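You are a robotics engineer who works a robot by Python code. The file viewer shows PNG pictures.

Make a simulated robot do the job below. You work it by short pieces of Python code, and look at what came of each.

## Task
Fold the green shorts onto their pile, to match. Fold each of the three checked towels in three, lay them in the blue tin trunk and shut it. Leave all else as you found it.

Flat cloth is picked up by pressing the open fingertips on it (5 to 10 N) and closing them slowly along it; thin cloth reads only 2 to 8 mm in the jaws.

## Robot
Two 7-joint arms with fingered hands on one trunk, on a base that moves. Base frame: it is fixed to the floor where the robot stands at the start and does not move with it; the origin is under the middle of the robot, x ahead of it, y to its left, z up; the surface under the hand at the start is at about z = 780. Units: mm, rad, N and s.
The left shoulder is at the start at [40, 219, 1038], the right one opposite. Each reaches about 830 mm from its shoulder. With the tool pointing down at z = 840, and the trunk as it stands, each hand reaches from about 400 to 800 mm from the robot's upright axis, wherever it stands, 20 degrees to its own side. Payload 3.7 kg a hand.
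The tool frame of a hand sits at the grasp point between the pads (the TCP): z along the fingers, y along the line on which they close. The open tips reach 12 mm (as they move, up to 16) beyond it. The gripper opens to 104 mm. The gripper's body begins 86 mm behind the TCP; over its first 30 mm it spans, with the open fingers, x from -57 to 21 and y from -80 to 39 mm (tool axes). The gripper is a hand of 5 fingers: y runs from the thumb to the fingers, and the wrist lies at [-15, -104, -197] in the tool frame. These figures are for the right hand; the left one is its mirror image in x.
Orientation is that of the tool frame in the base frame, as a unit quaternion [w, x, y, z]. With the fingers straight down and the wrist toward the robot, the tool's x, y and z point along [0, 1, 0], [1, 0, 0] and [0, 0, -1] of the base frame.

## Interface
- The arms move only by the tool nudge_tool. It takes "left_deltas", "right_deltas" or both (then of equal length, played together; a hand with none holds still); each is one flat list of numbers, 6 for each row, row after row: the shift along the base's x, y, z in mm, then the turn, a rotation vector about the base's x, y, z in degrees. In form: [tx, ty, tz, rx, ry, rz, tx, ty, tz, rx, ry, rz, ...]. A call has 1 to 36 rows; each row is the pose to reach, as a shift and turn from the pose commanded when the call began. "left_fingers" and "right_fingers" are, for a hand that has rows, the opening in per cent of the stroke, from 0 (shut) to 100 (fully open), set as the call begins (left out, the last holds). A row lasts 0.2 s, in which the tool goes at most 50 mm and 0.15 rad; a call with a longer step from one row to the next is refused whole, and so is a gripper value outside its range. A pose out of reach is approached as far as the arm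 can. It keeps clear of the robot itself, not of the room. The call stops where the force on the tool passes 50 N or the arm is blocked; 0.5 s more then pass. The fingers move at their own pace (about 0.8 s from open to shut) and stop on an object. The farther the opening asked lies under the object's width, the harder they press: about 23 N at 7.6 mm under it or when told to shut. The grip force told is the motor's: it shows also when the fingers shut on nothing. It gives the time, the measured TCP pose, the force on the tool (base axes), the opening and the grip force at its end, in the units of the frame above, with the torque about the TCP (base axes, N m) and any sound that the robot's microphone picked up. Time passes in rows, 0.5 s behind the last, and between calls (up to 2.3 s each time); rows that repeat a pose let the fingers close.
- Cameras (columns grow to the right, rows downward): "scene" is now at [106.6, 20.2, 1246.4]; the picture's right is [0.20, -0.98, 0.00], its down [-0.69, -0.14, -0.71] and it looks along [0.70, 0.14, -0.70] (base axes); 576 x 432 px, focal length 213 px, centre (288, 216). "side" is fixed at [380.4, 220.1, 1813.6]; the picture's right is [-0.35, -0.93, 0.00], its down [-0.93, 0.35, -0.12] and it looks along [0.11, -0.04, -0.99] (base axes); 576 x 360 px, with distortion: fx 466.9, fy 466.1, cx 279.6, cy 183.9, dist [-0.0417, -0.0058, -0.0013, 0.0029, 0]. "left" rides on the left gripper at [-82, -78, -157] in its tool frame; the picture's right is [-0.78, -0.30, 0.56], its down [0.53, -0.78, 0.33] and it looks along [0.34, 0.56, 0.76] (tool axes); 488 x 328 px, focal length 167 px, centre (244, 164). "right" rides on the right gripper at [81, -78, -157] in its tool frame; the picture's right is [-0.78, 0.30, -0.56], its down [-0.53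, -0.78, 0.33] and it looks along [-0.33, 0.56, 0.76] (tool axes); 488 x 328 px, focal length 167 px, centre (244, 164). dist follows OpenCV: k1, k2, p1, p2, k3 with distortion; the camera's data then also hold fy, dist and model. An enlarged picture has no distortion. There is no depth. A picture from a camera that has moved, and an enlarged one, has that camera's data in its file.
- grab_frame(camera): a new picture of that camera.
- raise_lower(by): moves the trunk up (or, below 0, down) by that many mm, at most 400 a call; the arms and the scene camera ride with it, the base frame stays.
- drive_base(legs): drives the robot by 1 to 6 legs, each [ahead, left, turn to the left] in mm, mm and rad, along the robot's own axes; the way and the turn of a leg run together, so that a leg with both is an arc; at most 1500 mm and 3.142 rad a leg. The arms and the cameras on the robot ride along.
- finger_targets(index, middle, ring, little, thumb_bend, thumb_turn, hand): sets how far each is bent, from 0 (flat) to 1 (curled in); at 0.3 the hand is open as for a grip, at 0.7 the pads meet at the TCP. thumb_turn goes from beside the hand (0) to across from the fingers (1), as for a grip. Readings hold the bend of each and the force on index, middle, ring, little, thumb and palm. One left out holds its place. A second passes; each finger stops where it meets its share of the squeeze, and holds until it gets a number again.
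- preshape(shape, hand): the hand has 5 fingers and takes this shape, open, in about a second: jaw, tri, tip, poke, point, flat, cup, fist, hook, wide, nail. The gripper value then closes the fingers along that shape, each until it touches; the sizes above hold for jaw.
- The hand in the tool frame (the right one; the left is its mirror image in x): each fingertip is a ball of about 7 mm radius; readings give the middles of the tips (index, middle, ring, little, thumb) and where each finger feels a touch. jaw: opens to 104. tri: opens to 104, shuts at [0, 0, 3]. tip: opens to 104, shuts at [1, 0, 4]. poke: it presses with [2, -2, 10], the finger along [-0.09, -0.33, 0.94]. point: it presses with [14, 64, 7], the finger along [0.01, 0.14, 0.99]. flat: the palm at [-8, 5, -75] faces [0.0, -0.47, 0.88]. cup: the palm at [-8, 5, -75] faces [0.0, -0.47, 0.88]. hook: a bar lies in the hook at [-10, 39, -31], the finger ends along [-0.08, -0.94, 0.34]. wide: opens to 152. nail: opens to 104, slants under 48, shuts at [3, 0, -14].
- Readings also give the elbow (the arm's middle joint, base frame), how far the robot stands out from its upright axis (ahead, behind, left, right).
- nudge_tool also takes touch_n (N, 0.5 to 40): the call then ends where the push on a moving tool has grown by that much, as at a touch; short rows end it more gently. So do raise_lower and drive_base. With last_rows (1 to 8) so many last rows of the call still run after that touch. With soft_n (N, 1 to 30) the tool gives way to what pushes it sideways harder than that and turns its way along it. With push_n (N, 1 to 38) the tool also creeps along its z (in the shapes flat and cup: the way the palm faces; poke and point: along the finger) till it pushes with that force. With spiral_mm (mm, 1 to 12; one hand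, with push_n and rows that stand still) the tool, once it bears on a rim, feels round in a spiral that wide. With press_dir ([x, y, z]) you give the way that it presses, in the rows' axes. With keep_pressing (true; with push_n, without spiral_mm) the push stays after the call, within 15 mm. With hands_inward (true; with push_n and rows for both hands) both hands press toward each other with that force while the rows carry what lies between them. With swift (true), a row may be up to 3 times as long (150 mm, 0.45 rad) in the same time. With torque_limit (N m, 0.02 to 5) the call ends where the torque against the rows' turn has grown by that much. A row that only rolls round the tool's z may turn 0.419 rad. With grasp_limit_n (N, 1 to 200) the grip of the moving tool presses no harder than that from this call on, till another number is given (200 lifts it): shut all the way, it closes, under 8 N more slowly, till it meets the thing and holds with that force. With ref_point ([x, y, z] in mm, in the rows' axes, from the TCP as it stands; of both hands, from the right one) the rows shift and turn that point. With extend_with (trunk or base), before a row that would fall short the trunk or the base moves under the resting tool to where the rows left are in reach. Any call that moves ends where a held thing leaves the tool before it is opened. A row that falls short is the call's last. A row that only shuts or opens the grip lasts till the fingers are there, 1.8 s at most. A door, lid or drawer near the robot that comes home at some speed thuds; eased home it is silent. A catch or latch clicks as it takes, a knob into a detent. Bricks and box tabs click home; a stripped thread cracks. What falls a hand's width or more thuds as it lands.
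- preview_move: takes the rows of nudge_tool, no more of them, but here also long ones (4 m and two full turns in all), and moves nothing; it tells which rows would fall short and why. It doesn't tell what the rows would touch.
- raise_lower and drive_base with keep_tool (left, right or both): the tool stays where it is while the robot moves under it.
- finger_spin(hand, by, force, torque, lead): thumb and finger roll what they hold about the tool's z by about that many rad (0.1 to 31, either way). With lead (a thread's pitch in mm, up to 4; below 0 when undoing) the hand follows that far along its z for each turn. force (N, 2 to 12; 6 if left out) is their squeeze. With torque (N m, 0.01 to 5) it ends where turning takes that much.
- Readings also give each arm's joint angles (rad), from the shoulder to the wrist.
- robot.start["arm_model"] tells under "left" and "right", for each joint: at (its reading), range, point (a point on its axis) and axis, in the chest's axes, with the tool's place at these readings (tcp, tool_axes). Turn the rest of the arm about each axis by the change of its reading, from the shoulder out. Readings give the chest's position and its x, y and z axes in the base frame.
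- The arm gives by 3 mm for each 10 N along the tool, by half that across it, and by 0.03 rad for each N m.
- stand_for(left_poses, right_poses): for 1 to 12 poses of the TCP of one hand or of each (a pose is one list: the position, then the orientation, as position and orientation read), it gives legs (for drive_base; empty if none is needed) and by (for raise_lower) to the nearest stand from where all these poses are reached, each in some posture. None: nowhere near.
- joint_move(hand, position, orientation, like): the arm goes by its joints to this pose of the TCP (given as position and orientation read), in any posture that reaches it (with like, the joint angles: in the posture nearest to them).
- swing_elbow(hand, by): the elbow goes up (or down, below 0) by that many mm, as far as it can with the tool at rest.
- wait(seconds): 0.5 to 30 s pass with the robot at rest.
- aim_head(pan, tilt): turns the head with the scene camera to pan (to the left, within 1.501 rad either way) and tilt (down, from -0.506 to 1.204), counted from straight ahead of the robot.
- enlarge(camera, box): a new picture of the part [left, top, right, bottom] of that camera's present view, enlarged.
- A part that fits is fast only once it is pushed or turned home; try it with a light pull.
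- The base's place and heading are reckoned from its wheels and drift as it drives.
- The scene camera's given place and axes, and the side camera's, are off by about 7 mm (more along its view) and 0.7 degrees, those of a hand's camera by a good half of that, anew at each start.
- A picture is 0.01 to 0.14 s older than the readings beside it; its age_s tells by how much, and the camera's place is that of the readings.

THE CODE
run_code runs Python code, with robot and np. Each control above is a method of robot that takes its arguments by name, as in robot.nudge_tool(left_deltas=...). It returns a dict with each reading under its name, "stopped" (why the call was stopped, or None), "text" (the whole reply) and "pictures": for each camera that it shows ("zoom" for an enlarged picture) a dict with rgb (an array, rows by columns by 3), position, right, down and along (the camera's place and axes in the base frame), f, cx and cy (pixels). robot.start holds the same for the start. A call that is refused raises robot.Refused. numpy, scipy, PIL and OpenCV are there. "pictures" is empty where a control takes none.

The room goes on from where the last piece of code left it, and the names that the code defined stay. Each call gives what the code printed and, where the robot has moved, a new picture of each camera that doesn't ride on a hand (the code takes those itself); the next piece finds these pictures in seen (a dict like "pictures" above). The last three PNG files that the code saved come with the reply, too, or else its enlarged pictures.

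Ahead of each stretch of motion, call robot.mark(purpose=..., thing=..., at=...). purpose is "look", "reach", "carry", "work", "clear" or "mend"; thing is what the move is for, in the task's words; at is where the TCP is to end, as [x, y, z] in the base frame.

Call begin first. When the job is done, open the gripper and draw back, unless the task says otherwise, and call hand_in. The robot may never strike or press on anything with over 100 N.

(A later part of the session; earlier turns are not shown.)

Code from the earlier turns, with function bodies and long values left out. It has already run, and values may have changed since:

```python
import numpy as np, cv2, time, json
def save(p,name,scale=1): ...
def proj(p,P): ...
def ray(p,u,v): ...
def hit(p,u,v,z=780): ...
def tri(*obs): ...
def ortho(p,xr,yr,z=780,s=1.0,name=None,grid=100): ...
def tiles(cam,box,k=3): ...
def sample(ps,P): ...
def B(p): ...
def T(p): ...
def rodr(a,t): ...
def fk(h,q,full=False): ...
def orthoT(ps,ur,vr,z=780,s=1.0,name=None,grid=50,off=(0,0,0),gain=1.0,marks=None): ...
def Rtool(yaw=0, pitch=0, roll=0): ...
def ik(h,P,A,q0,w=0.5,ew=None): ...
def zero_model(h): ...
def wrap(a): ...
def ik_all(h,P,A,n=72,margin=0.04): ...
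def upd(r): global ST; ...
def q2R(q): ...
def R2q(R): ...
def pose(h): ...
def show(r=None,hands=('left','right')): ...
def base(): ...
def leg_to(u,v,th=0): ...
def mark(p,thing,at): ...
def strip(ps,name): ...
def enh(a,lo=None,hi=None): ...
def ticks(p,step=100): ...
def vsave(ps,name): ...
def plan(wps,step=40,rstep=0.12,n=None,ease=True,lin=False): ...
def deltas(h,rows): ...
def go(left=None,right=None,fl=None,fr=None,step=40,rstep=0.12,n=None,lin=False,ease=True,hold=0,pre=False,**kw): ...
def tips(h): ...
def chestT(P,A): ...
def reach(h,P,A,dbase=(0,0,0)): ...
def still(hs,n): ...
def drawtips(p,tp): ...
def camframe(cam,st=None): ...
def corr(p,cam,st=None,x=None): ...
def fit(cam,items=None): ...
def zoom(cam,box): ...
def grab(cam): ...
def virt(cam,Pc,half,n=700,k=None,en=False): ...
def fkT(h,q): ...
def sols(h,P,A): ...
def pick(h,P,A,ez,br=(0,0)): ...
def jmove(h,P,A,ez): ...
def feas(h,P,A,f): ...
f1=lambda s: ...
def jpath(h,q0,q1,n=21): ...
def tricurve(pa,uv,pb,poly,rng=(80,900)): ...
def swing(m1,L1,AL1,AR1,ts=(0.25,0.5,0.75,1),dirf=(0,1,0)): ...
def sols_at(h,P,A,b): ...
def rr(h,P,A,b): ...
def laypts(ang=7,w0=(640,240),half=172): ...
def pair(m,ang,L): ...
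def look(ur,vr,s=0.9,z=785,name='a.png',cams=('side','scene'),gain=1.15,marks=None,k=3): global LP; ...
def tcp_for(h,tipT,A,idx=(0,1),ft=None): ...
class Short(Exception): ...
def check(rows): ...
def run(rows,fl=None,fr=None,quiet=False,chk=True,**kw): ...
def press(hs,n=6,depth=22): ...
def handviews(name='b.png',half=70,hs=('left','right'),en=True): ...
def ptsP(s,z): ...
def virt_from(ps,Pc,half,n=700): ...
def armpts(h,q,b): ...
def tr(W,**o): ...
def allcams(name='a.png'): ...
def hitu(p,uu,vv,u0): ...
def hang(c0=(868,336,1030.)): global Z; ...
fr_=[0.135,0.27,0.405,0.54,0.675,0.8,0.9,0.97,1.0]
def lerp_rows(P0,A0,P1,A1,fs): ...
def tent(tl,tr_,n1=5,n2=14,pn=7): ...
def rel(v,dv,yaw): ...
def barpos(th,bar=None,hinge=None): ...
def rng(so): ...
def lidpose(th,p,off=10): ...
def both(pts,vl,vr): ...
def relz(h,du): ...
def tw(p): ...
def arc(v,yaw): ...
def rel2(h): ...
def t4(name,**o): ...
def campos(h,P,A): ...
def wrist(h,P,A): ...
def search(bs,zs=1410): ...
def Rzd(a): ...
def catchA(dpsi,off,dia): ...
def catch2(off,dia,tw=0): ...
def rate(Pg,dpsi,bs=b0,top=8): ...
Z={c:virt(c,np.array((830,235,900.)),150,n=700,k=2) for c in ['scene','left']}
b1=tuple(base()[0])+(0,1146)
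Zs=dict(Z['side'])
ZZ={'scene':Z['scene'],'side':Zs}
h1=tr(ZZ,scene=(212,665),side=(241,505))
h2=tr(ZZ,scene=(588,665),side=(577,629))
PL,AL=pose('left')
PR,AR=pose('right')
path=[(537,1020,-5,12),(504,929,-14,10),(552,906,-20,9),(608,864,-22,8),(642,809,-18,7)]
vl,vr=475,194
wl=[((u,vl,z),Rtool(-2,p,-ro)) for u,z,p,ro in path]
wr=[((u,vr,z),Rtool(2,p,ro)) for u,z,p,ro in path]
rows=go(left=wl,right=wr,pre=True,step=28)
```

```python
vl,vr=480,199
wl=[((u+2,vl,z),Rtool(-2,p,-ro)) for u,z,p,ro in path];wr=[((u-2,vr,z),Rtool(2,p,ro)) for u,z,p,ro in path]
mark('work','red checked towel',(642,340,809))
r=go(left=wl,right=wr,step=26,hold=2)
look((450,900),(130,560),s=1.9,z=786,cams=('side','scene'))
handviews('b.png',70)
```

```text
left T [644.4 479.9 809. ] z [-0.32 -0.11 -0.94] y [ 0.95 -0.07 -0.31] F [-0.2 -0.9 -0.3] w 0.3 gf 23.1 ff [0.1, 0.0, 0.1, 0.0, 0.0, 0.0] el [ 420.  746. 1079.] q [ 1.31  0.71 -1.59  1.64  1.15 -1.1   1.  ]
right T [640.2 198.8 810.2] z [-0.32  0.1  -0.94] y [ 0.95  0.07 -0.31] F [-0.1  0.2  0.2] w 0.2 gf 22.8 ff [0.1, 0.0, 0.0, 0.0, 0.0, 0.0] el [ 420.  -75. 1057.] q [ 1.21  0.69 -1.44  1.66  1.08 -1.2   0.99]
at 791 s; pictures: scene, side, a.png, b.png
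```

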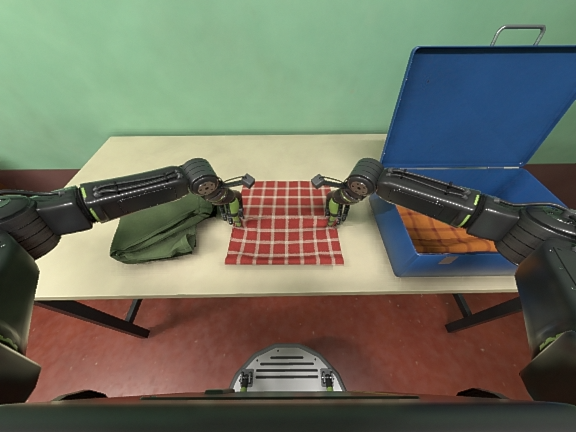

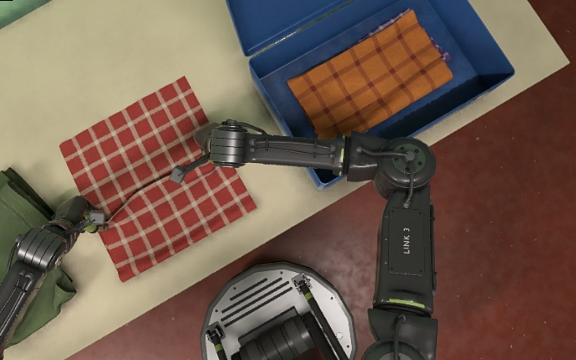

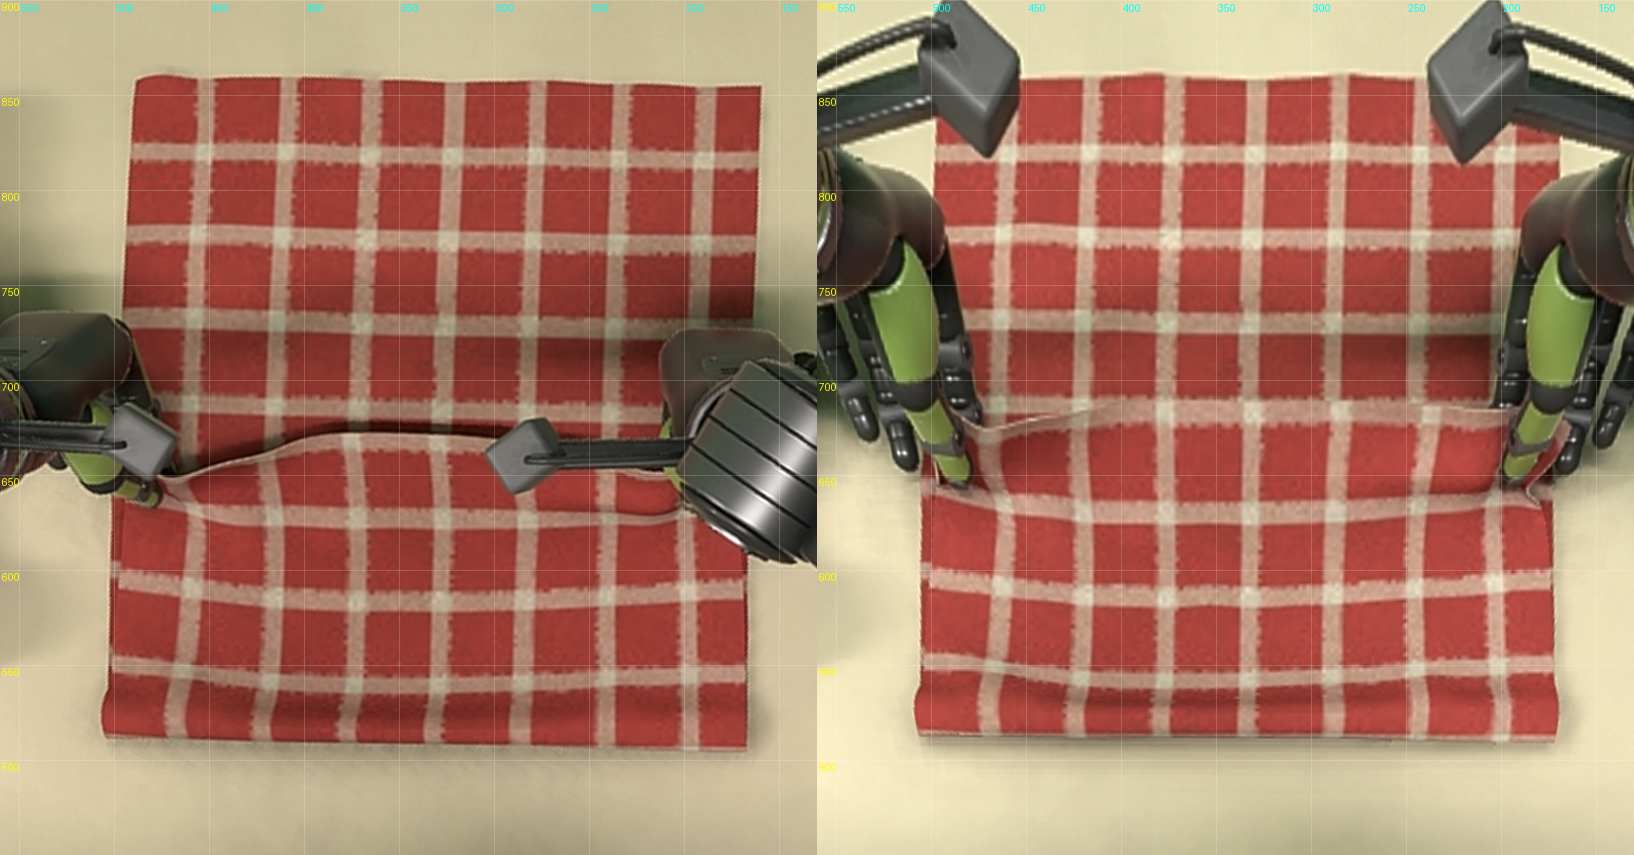

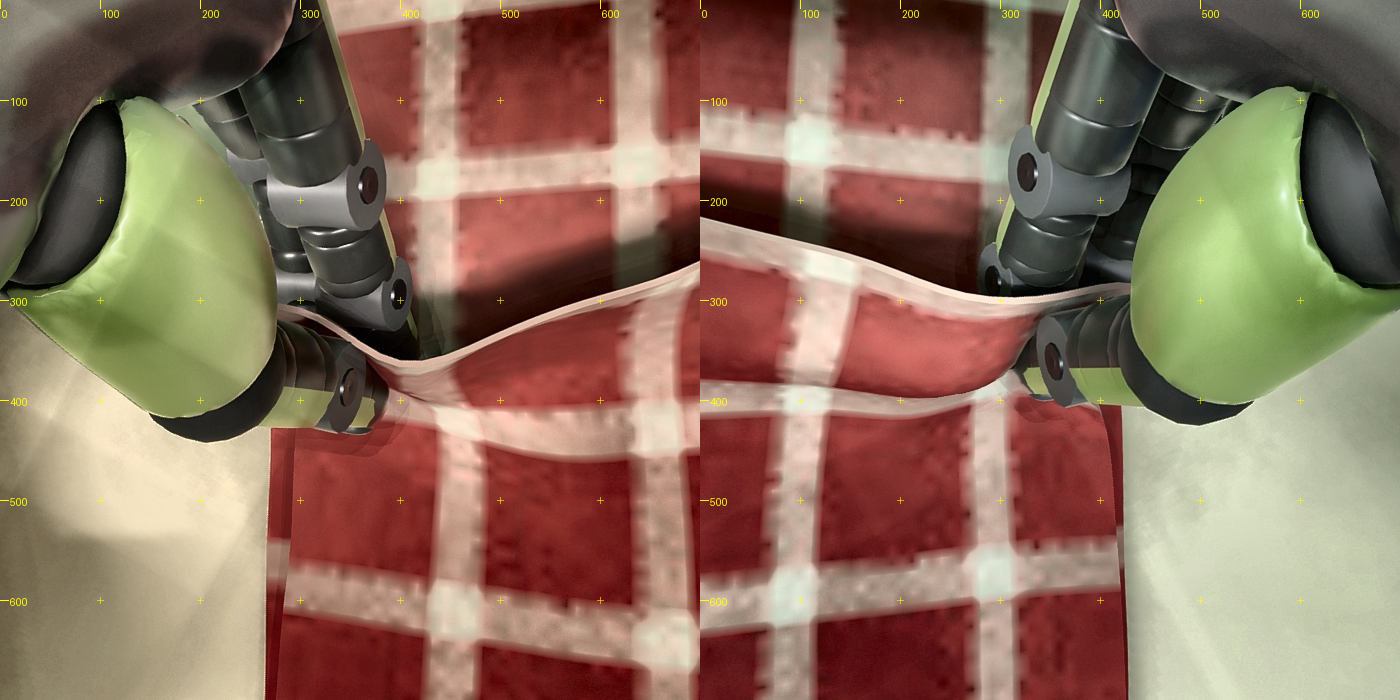

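```python
mark('reach','red checked towel',(822,333,802))
PL,AL=pose('left');PR,AR=pose('right')
r=run({'left':[(PL,AL)]*2,'right':[(PR,AR)]*2},fl=30,fr=30,quiet=True)
wl=[(PL+[16,0,0],AL),(PL+[42,-1,8],Rtool(-2,-16,-6)),((745,476,848),Rtool(-1,-8,-3)),((805,473,848),Rtool(0,-1,0)),((822,472,822),Rtool(0,0,0))]
wr=[(PR+[16,0,0],AR),(PR+[42,0,8],Rtool(2,-16,6)),((742,197,848),Rtool(1,-8,3)),((802,195,848),Rtool(0,-1,0)),((819,194,822),Rtool(0,0,0))]
r=go(left=wl,right=wr,step=28,fl=47,fr=47,hold=1)
look((450,900),(130,560),s=1.9,z=786,cams=('side','scene'))
look((740,900),(130,540),s=2.1,z=783,cams=('left','right'),name='b.png')
print(np.round(tips('left')),np.round(tips('right')))
```

```text
left T [821.9 473.2 821.6] z [ 0.  0. -1.] y [ 1. -0.  0.] F [-0.1  0.3  0.1] w 48.6 gf 0.0 ff [0.0, 0.1, 0.0, 0.0, 0.0, 0.0] el [ 472.  645. 1078.] q [ 1.34  0.36 -1.58  1.    0.95 -0.9   0.86]
right T [819.7 194.1 820.3] z [ 0.    0.01 -1.  ] y [1.   0.01 0.  ] F [-1.  -0.7  0. ] w 47.4 gf 0.0 ff [0.0, 0.0, 0.0, 0.0, 0.0, 0.0] el [ 468.   21. 1065.] q [ 1.27  0.37 -1.44  1.02  0.86 -0.95  0.82]
[[855. 467. 817.]
 [854. 485. 818.]
 [854. 501. 821.]
 [856. 517. 834.]
 [789. 473. 818.]] [[851. 201. 817.]
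 [851. 183. 816.]
 [852. 166. 820.]
 [854. 152. 833.]
 [789. 194. 817.]]
at 795 s; pictures: scene, side, a.png, b.png
```

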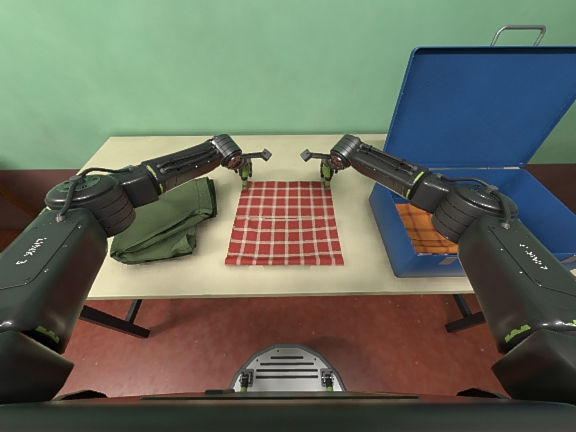

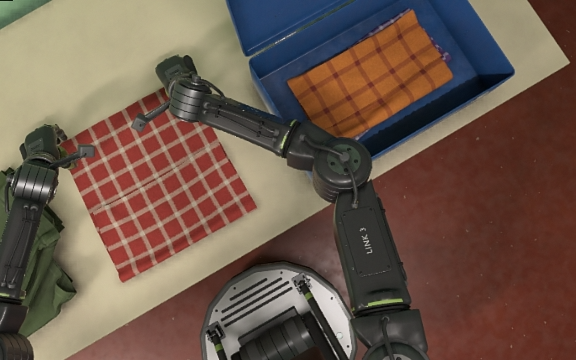

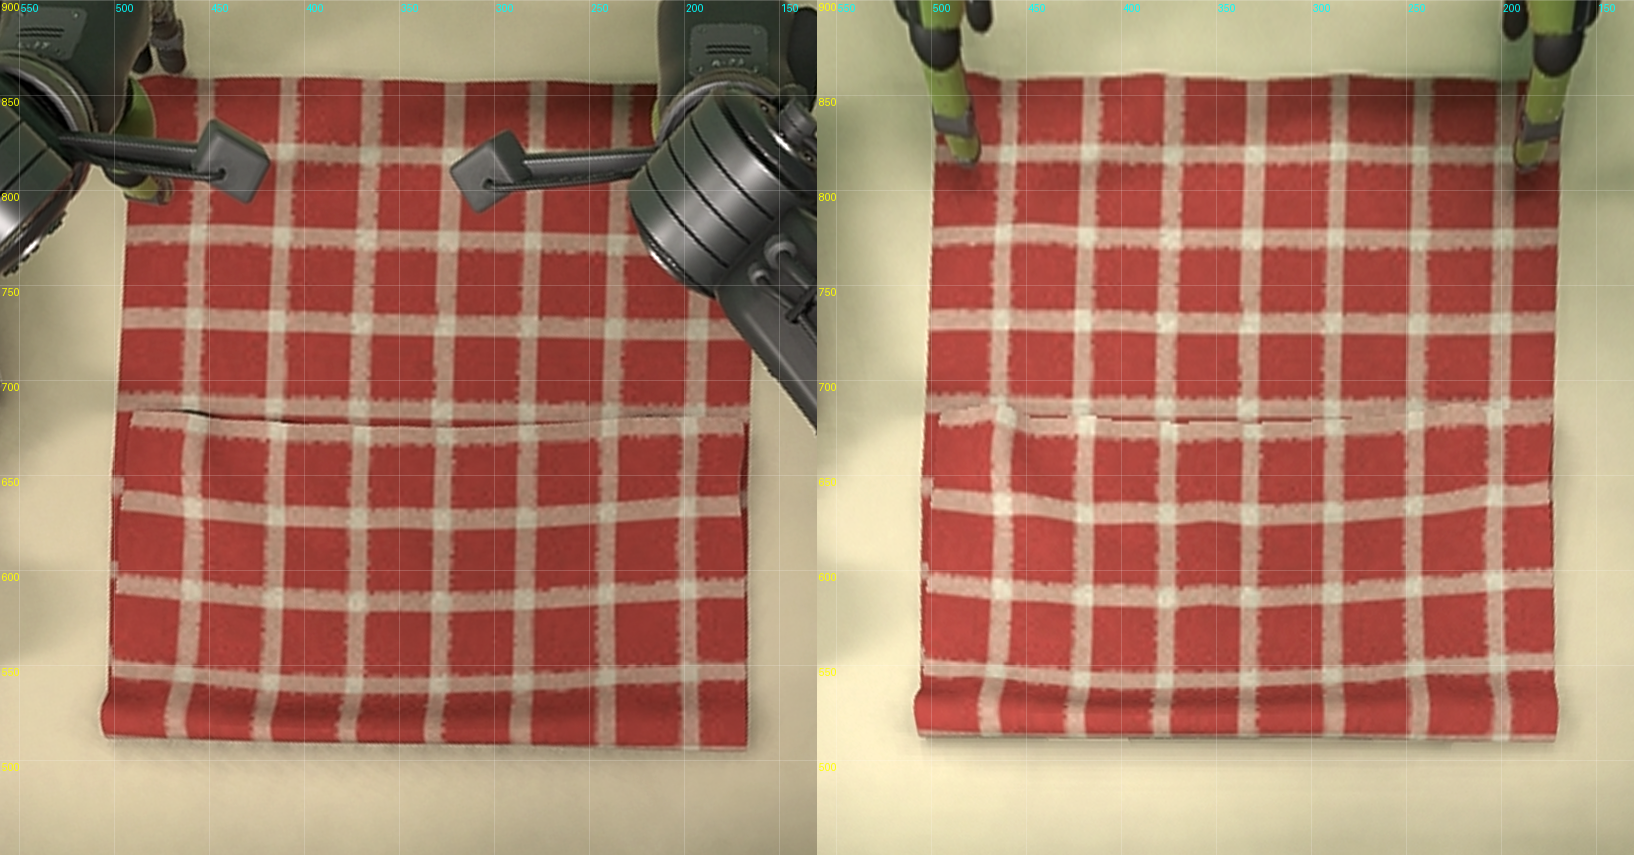

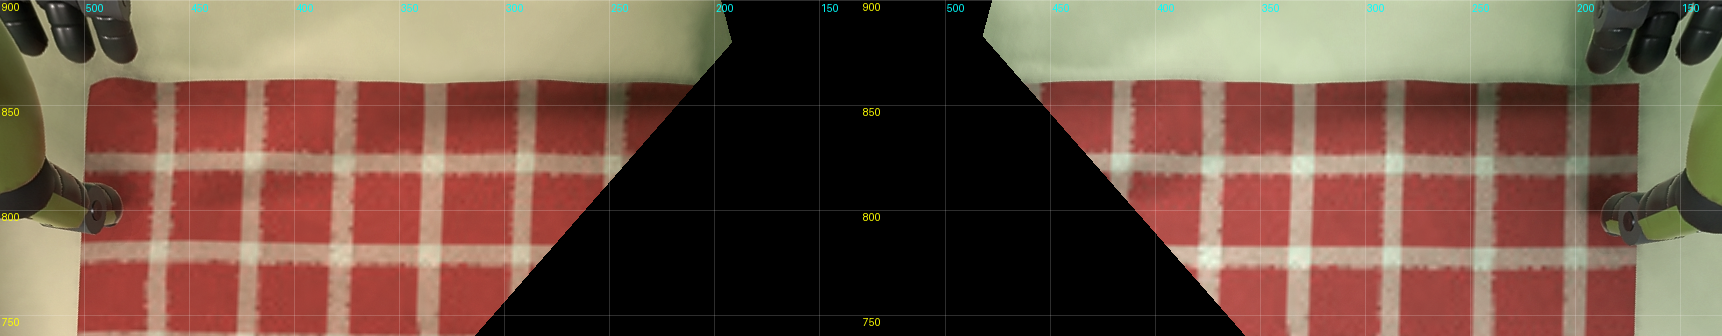

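```python
A0=Rtool(0,0,0)
tl=(np.array((822,472,801.)),A0);trr=(np.array((821,196,801.)),A0)
r=go(left=[tl],right=[trr],n=2,quiet=True)
tent(tl,trr,n1=5,n2=13,pn=8)
PL,AL=pose('left');PR,AR=pose('right')
look((450,900),(130,560),s=1.9,z=786,cams=('side','scene'))
handviews('b.png',70)
```

```text
{'left': array([821.8, 472. , 792.2]), 'right': array([820.8, 196.7, 792.7])}
left T [822.7 470.  793.8] z [ 0.   -0.01 -1.  ] y [ 1. -0.  0.] F [-0.5 -0.5  8.6] w 0.1 gf 23.5 ff [0.0, 0.0, 0.0, 0.1, 0.0, 0.1] el [ 474.  632. 1062.] q [ 1.29  0.32 -1.57  0.91  0.93 -0.83  0.84]
right T [821. 197. 793.] z [ 0. -0. -1.] y [ 1. -0.  0.] F [-1.7  0.5  6.8] w 0.1 gf 23.2 ff [0.1, 0.0, 0.1, 0.1, 0.0, 0.0] el [ 468.   33. 1044.] q [ 1.23  0.32 -1.44  0.92  0.83 -0.89  0.82]
at 801 s; pictures: scene, side, a.png, b.png
```

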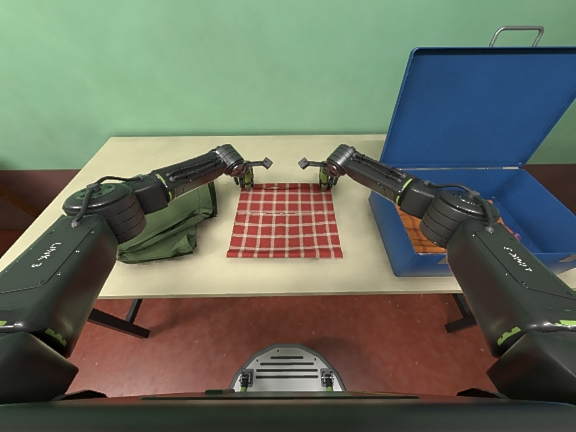

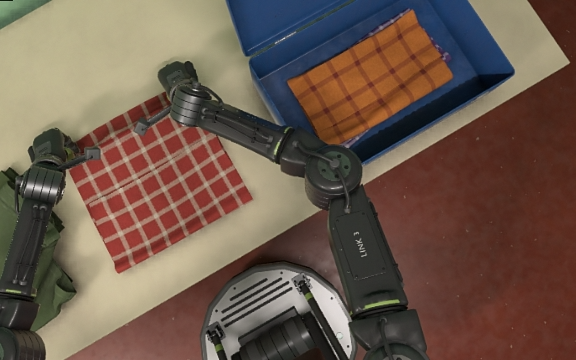

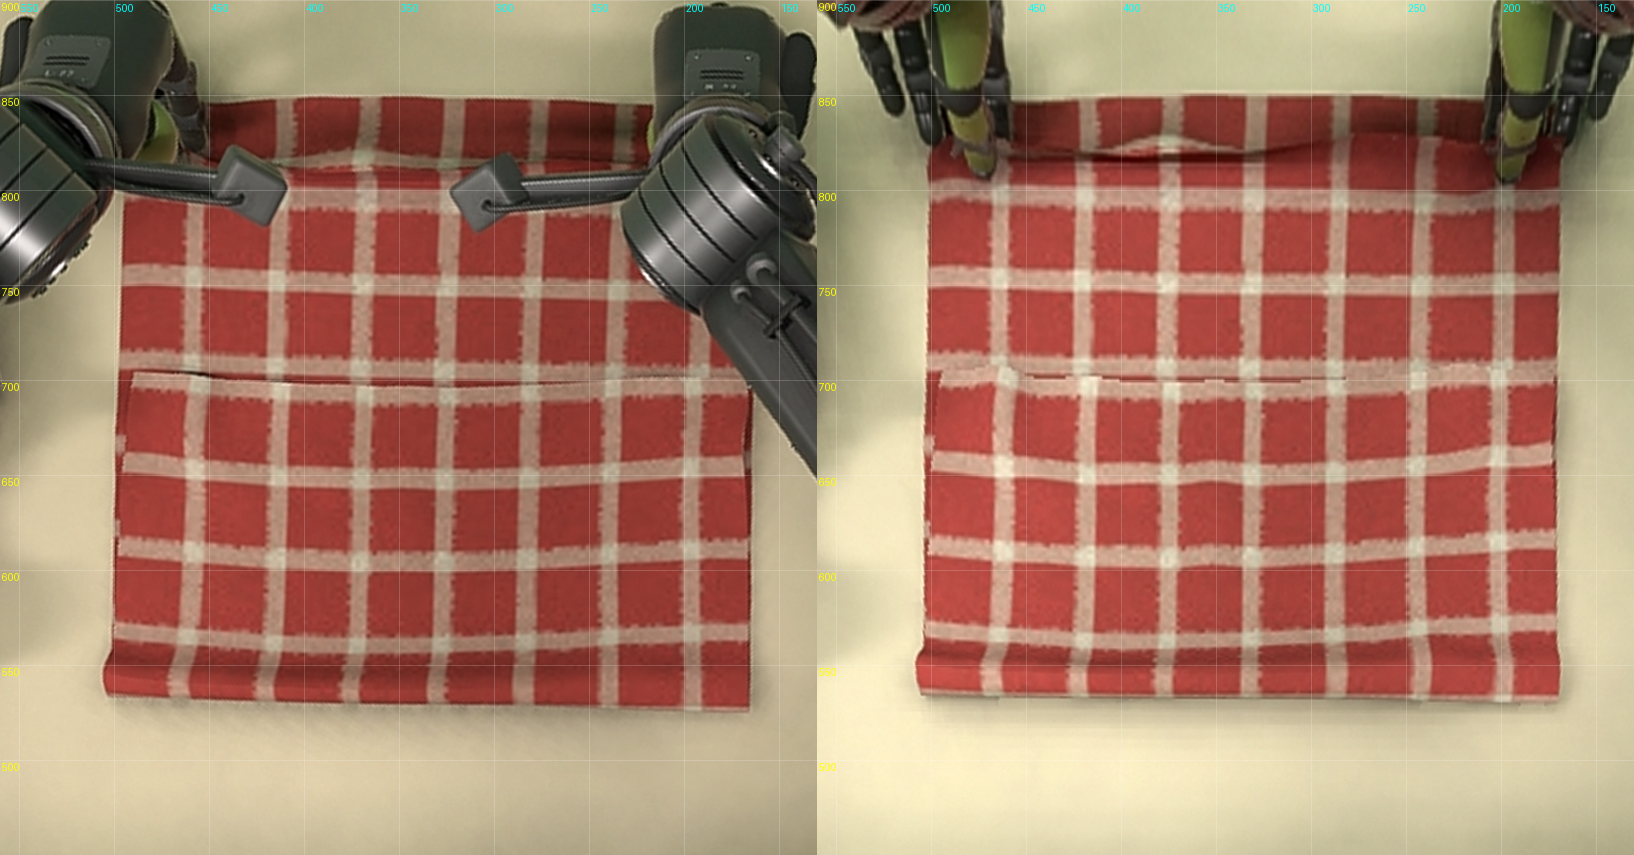

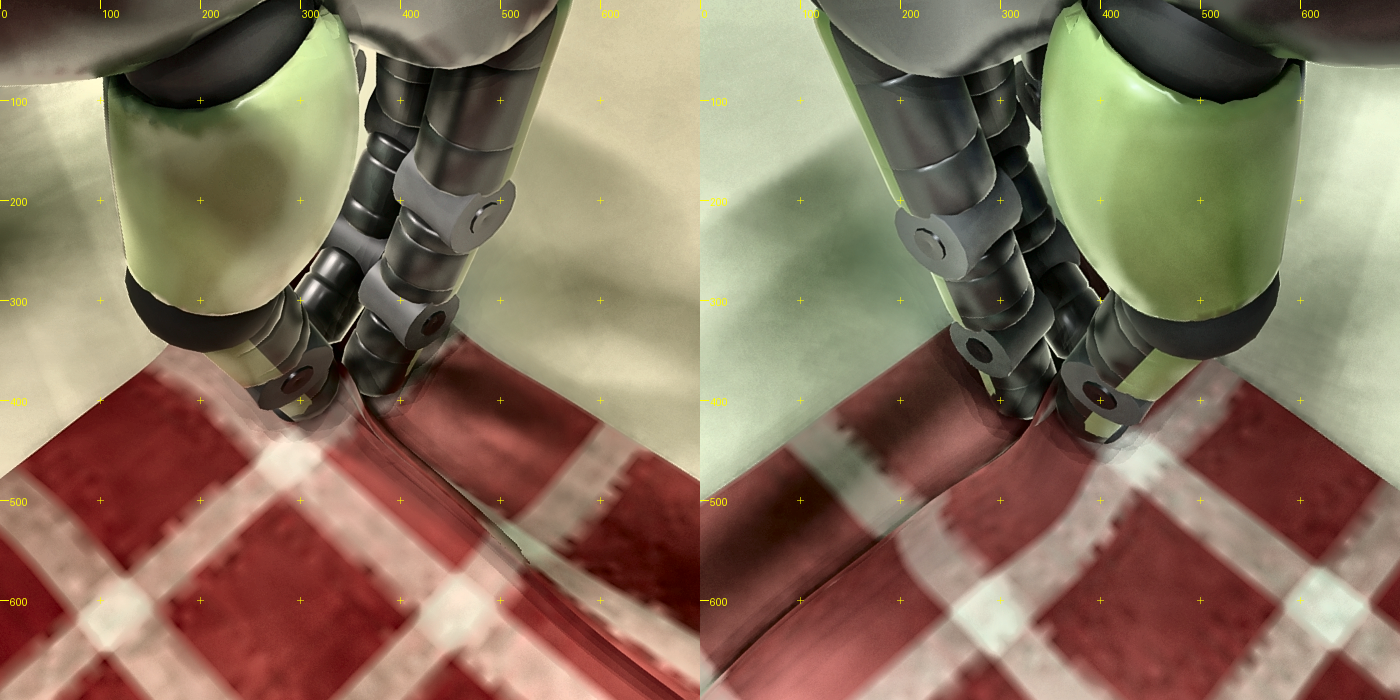

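```python
mark('work','red checked towel',(624,338,815))
pts=[(812,817,0),(785,853,2),(745,877,4),(700,881,6),(655,857,8),(624,815,8)]
vl0,vr0=PL[1],PR[1]
wl=[((u+1,vl0+5*(i+1)/6,z),Rtool(0,p,0)) for i,(u,z,p) in enumerate(pts)];wr=[((u-1,vr0+3*(i+1)/6,z),Rtool(0,p,0)) for i,(u,z,p) in enumerate(pts)]
r=go(left=wl,right=wr,step=22,hold=2)
look((480,780),(130,560),s=1.9,z=788,cams=('side','scene'))
handviews('b.png',90)
```

```text
left T [622.5 478.3 809.3] z [ 0.14 -0.   -0.99] y [0.99 0.   0.14] F [ 0.9 -0.8  0.3] w 0.1 gf 23.3 ff [0.1, 0.0, 0.0, 0.0, 0.0, 0.0] el [ 397.  764. 1057.] q [ 1.2   0.78 -1.67  2.04  0.36 -1.25  1.52]
right T [621.1 198.6 810.5] z [ 0.13 -0.   -0.99] y [0.99 0.01 0.13] F [-0.9 -0.4  0.4] w 0.1 gf 23.2 ff [0.1, 0.0, 0.0, 0.0, 0.0, 0.0] el [ 394.  -86. 1031.] q [ 1.08  0.76 -1.52  2.04  0.34 -1.3   1.43]
at 804 s; pictures: scene, side, a.png, b.png
```

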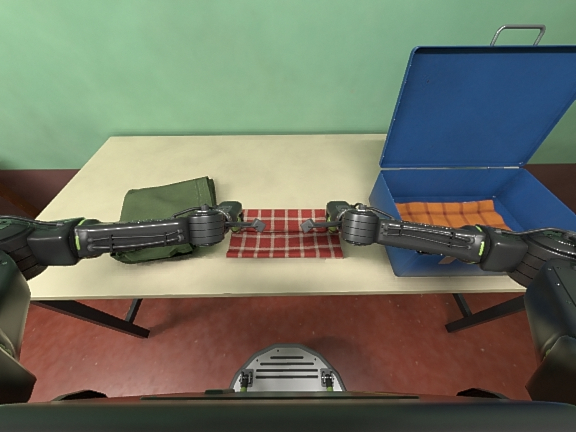

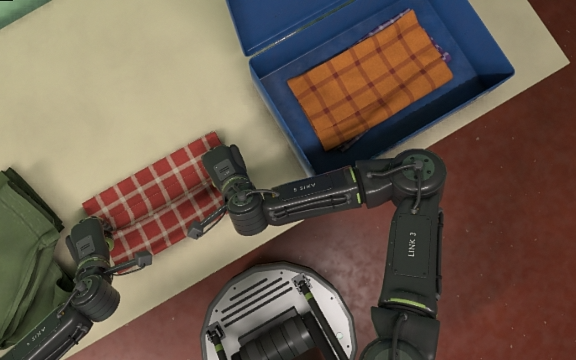

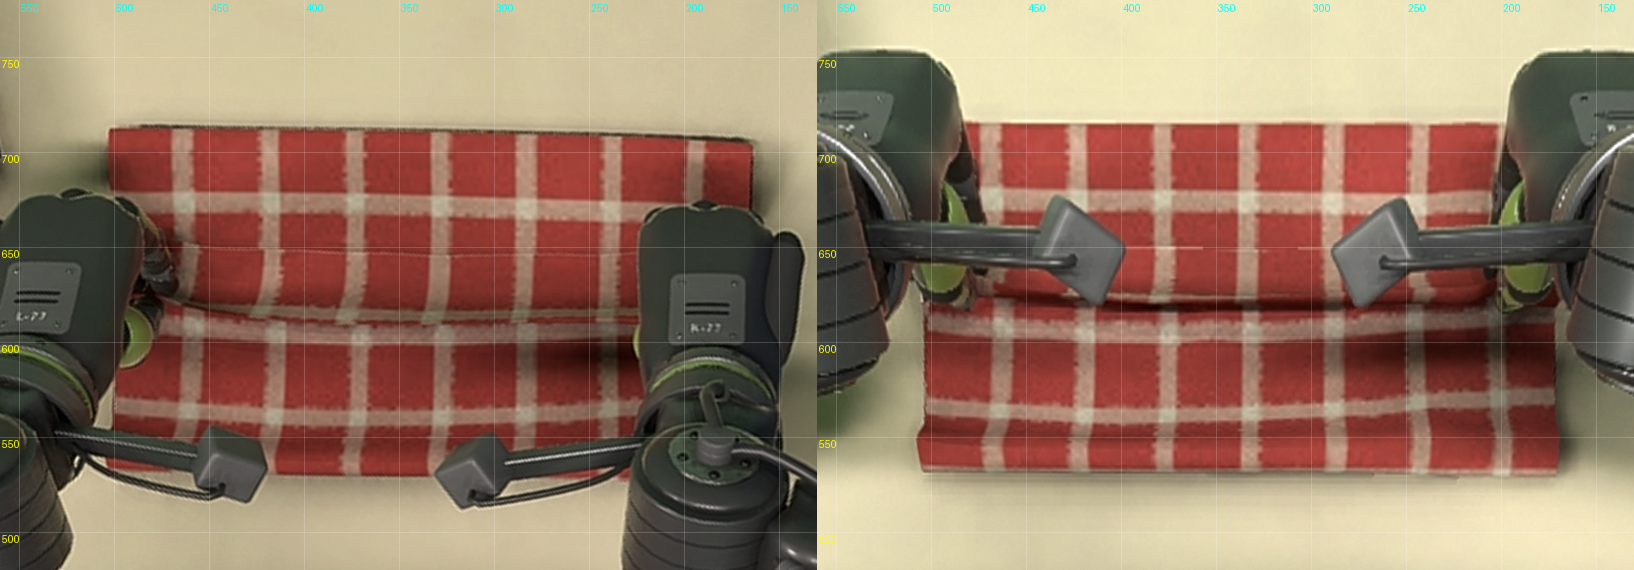

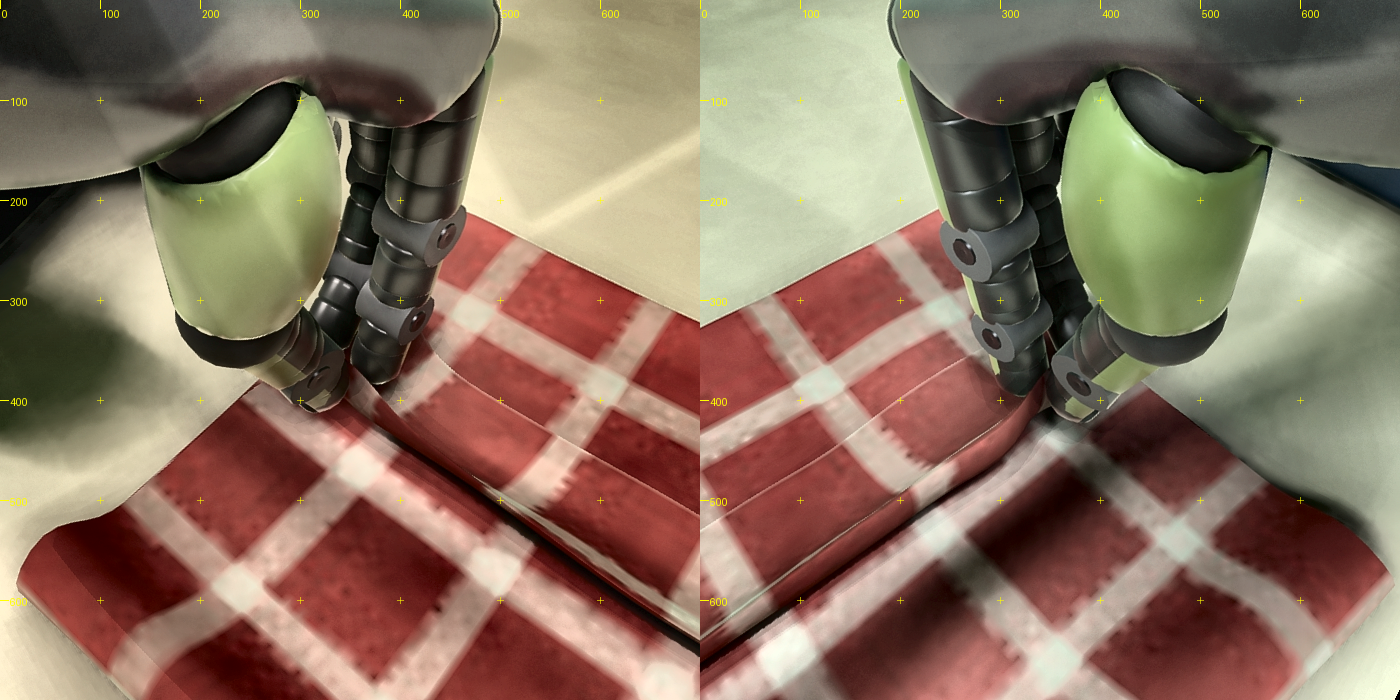

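```python
mark('reach','red checked towel',(694,341,808))
PL,AL=pose('left');PR,AR=pose('right')
r=run({'left':[(PL+[-2,0,3],AL),(PL+[-5,0,7],AL)],'right':[(PR+[-2,0,3],AR),(PR+[-5,0,7],AR)]},fl=20,fr=20,quiet=True)
A1=Rtool(0,-3,0)
wl=[((622,478,836),Rtool(0,6,0)),((658,476,850),Rtool(0,2,0)),((690,473,840),Rtool(0,-2,0)),((694,473,822),A1)]
wr=[((621,199,836),Rtool(0,6,0)),((657,204,850),Rtool(0,2,0)),((688,208,840),Rtool(0,-2,0)),((692,209,822),A1)]
r=go(left=wl,right=wr,step=22,fl=40,fr=40,hold=1)
look((480,780),(130,560),s=1.9,z=788,cams=('side','scene'))
look((600,760),(130,540),s=2.1,z=788,cams=('left','right'),name='b.png')
print(np.round(tips('left')),np.round(tips('right')))
```

```text
left T [693.8 472.6 823.7] z [-0.06  0.   -1.  ] y [ 1.   -0.   -0.06] F [-0.4  0.6  1. ] w 41.5 gf 0.1 ff [0.0, 0.0, 0.0, 0.0, 0.0, 0.0] el [ 434.  725. 1078.] q [ 1.31  0.64 -1.59  1.65  0.8  -1.15  1.19]
right T [692.7 206.6 821.1] z [-0.05  0.   -1.  ] y [ 1.   -0.   -0.05] F [-1.1  0.4 -0.7] w 42.3 gf 0.0 ff [0.0, 0.0, 0.0, 0.0, 0.0, 0.0] el [ 433.  -51. 1048.] q [ 1.2   0.61 -1.45  1.65  0.72 -1.23  1.16]
[[722. 467. 817.]
 [721. 484. 818.]
 [722. 500. 822.]
 [725. 516. 835.]
 [665. 472. 823.]] [[721. 213. 816.]
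 [720. 195. 816.]
 [722. 180. 819.]
 [725. 164. 831.]
 [664. 207. 820.]]
at 807 s; pictures: scene, side, a.png, b.png
```

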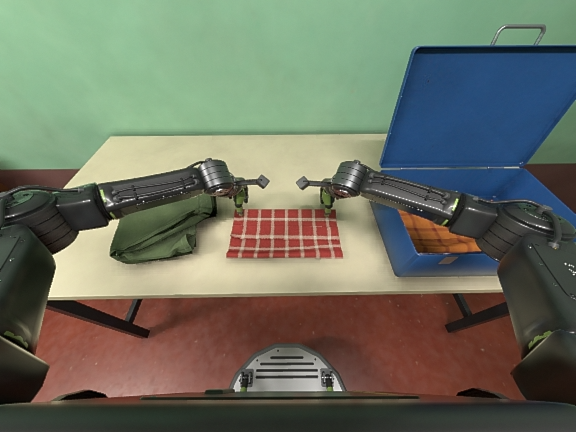

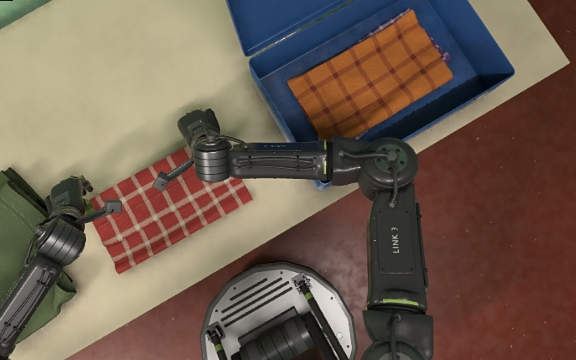

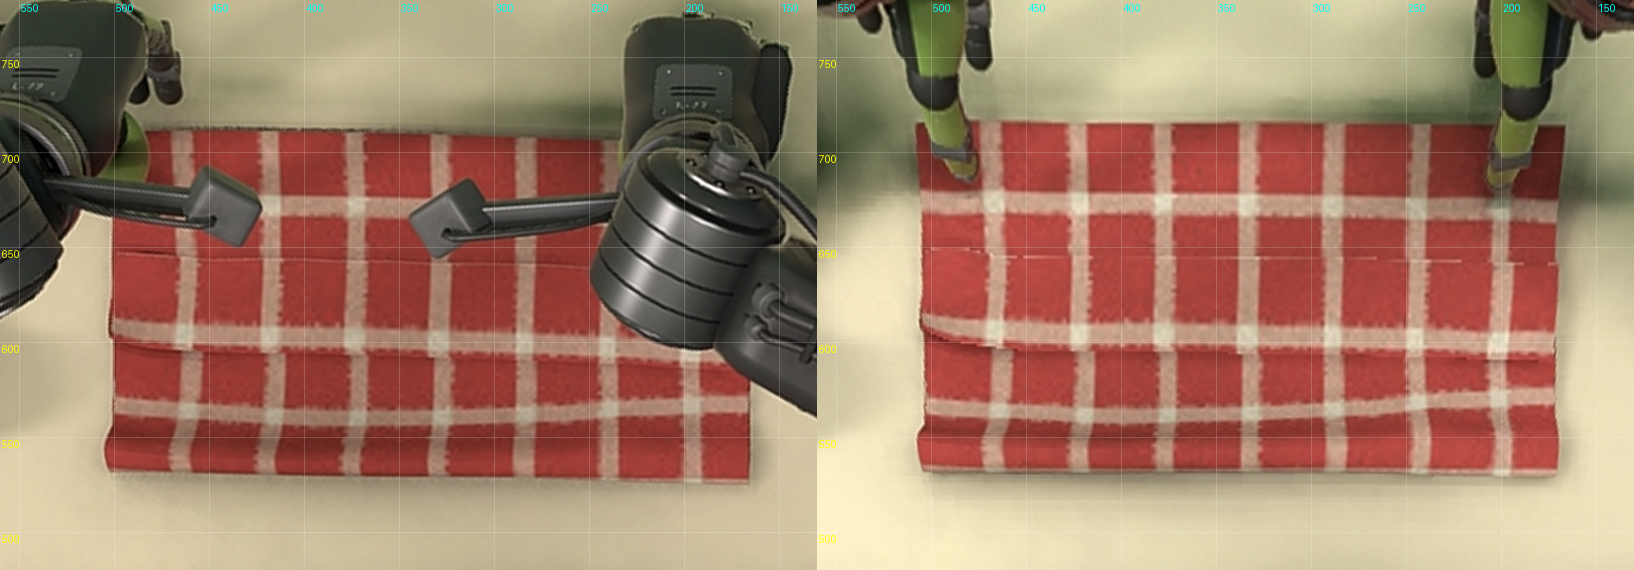

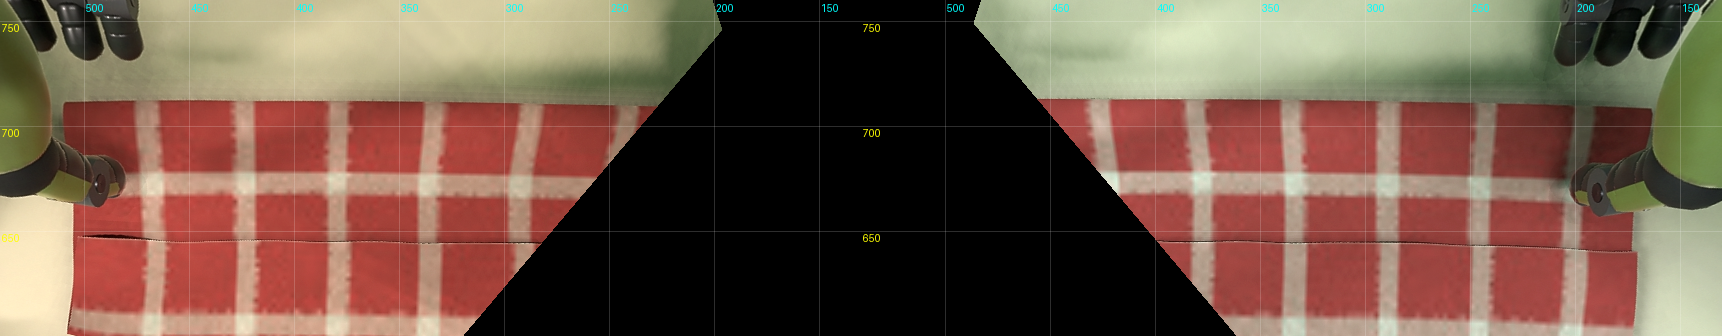

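```python
tl=(np.array((693,472,803.)),A1);trr=(np.array((691,208,803.)),A1)
r=go(left=[tl],right=[trr],n=2,quiet=True)
tent(tl,trr,n1=5,n2=12,pn=7)
PL,AL=pose('left');PR,AR=pose('right')
look((480,780),(130,560),s=1.9,z=788,cams=('side','scene'))
handviews('b.png',80)
```

```text
{'left': array([693.6, 473.6, 792.7]), 'right': array([688.9, 208.4, 792.8])}
left T [693.4 472.2 792.4] z [-0.05 -0.01 -1.  ] y [ 1.   -0.   -0.05] F [ 0.9 -0.9  7. ] w 0.0 gf 23.0 ff [0.0, 1.9, 0.0, 0.0, 0.0, 0.0] el [ 432.  720. 1059.] q [ 1.25  0.62 -1.6   1.61  0.72 -1.09  1.22]
right T [689.  208.9 792.6] z [-0.04  0.   -1.  ] y [ 1.    0.   -0.04] F [0.  0.8 7.8] w 4.0 gf 23.1 ff [0.0, 2.5, 0.0, 0.0, 0.0, 0.0] el [ 428.  -45. 1035.] q [ 1.15  0.59 -1.46  1.62  0.66 -1.18  1.17]
at 813 s; pictures: scene, side, a.png, b.png
```

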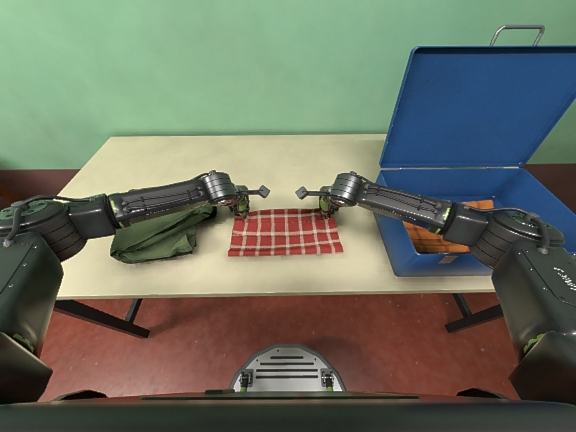

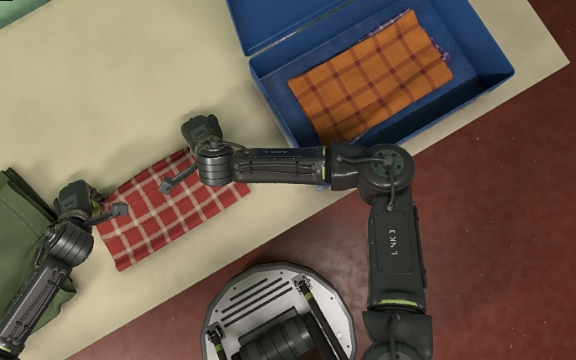

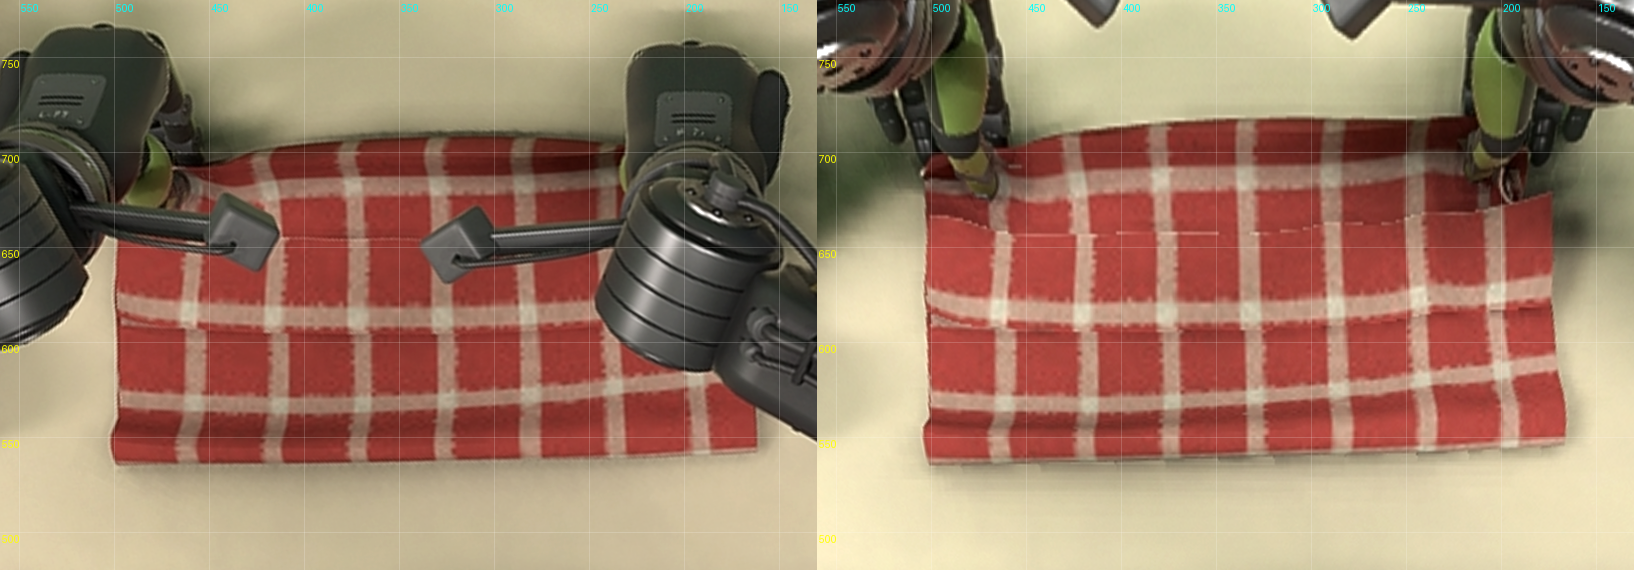

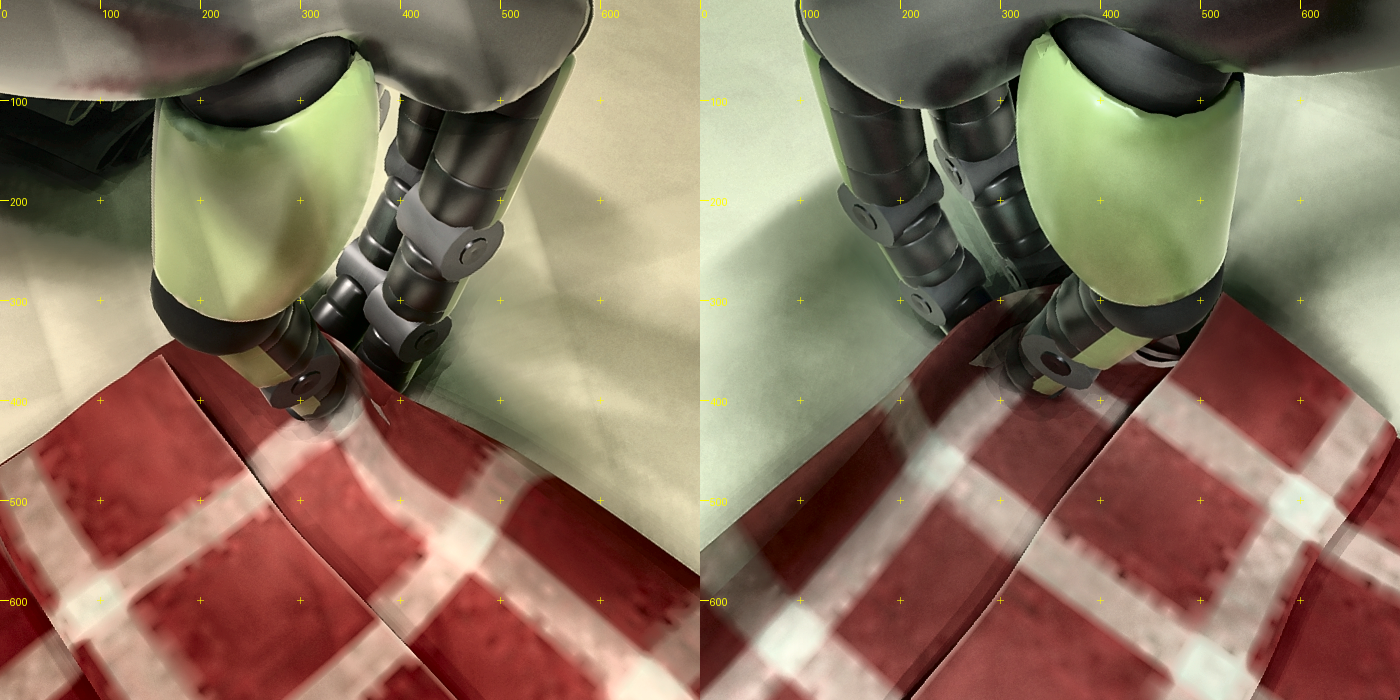

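```python
mark('carry','red checked towel',(600,340,1135))
vl,vr=PL[1],PR[1]
r=go(**both([(686,818,-2),(668,858,1),(642,900,5)],vl,vr),step=22,hold=1)
Z={c:virt(c,np.array((610,340,850.)),200,n=880,k=3) for c in ['scene','side']}
vsave(list(Z.values()),'c.png')
handviews('b.png',100)
```

```text
left T [642.3 473.6 894.9] z [ 0.08  0.   -1.  ] y [1.   0.   0.08] F [ 0.4 -0.6 -0.1] w 0.0 gf 22.9 ff [0.1, 0.1, 0.0, 0.0, 0.0, 0.0] el [ 411.  759. 1096.] q [ 1.37  0.78 -1.54  2.04  0.68 -1.35  1.36]
right T [641.6 206.7 894.9] z [ 0.08  0.   -1.  ] y [ 1.   -0.    0.08] F [-0.5  0.3  0. ] w 3.0 gf 22.8 ff [0.0, 0.0, 0.0, 0.0, 0.0, 0.0] el [ 413.  -84. 1071.] q [ 1.25  0.73 -1.4   2.03  0.64 -1.42  1.31]
at 815 s; pictures: scene, side, c.png, b.png
```

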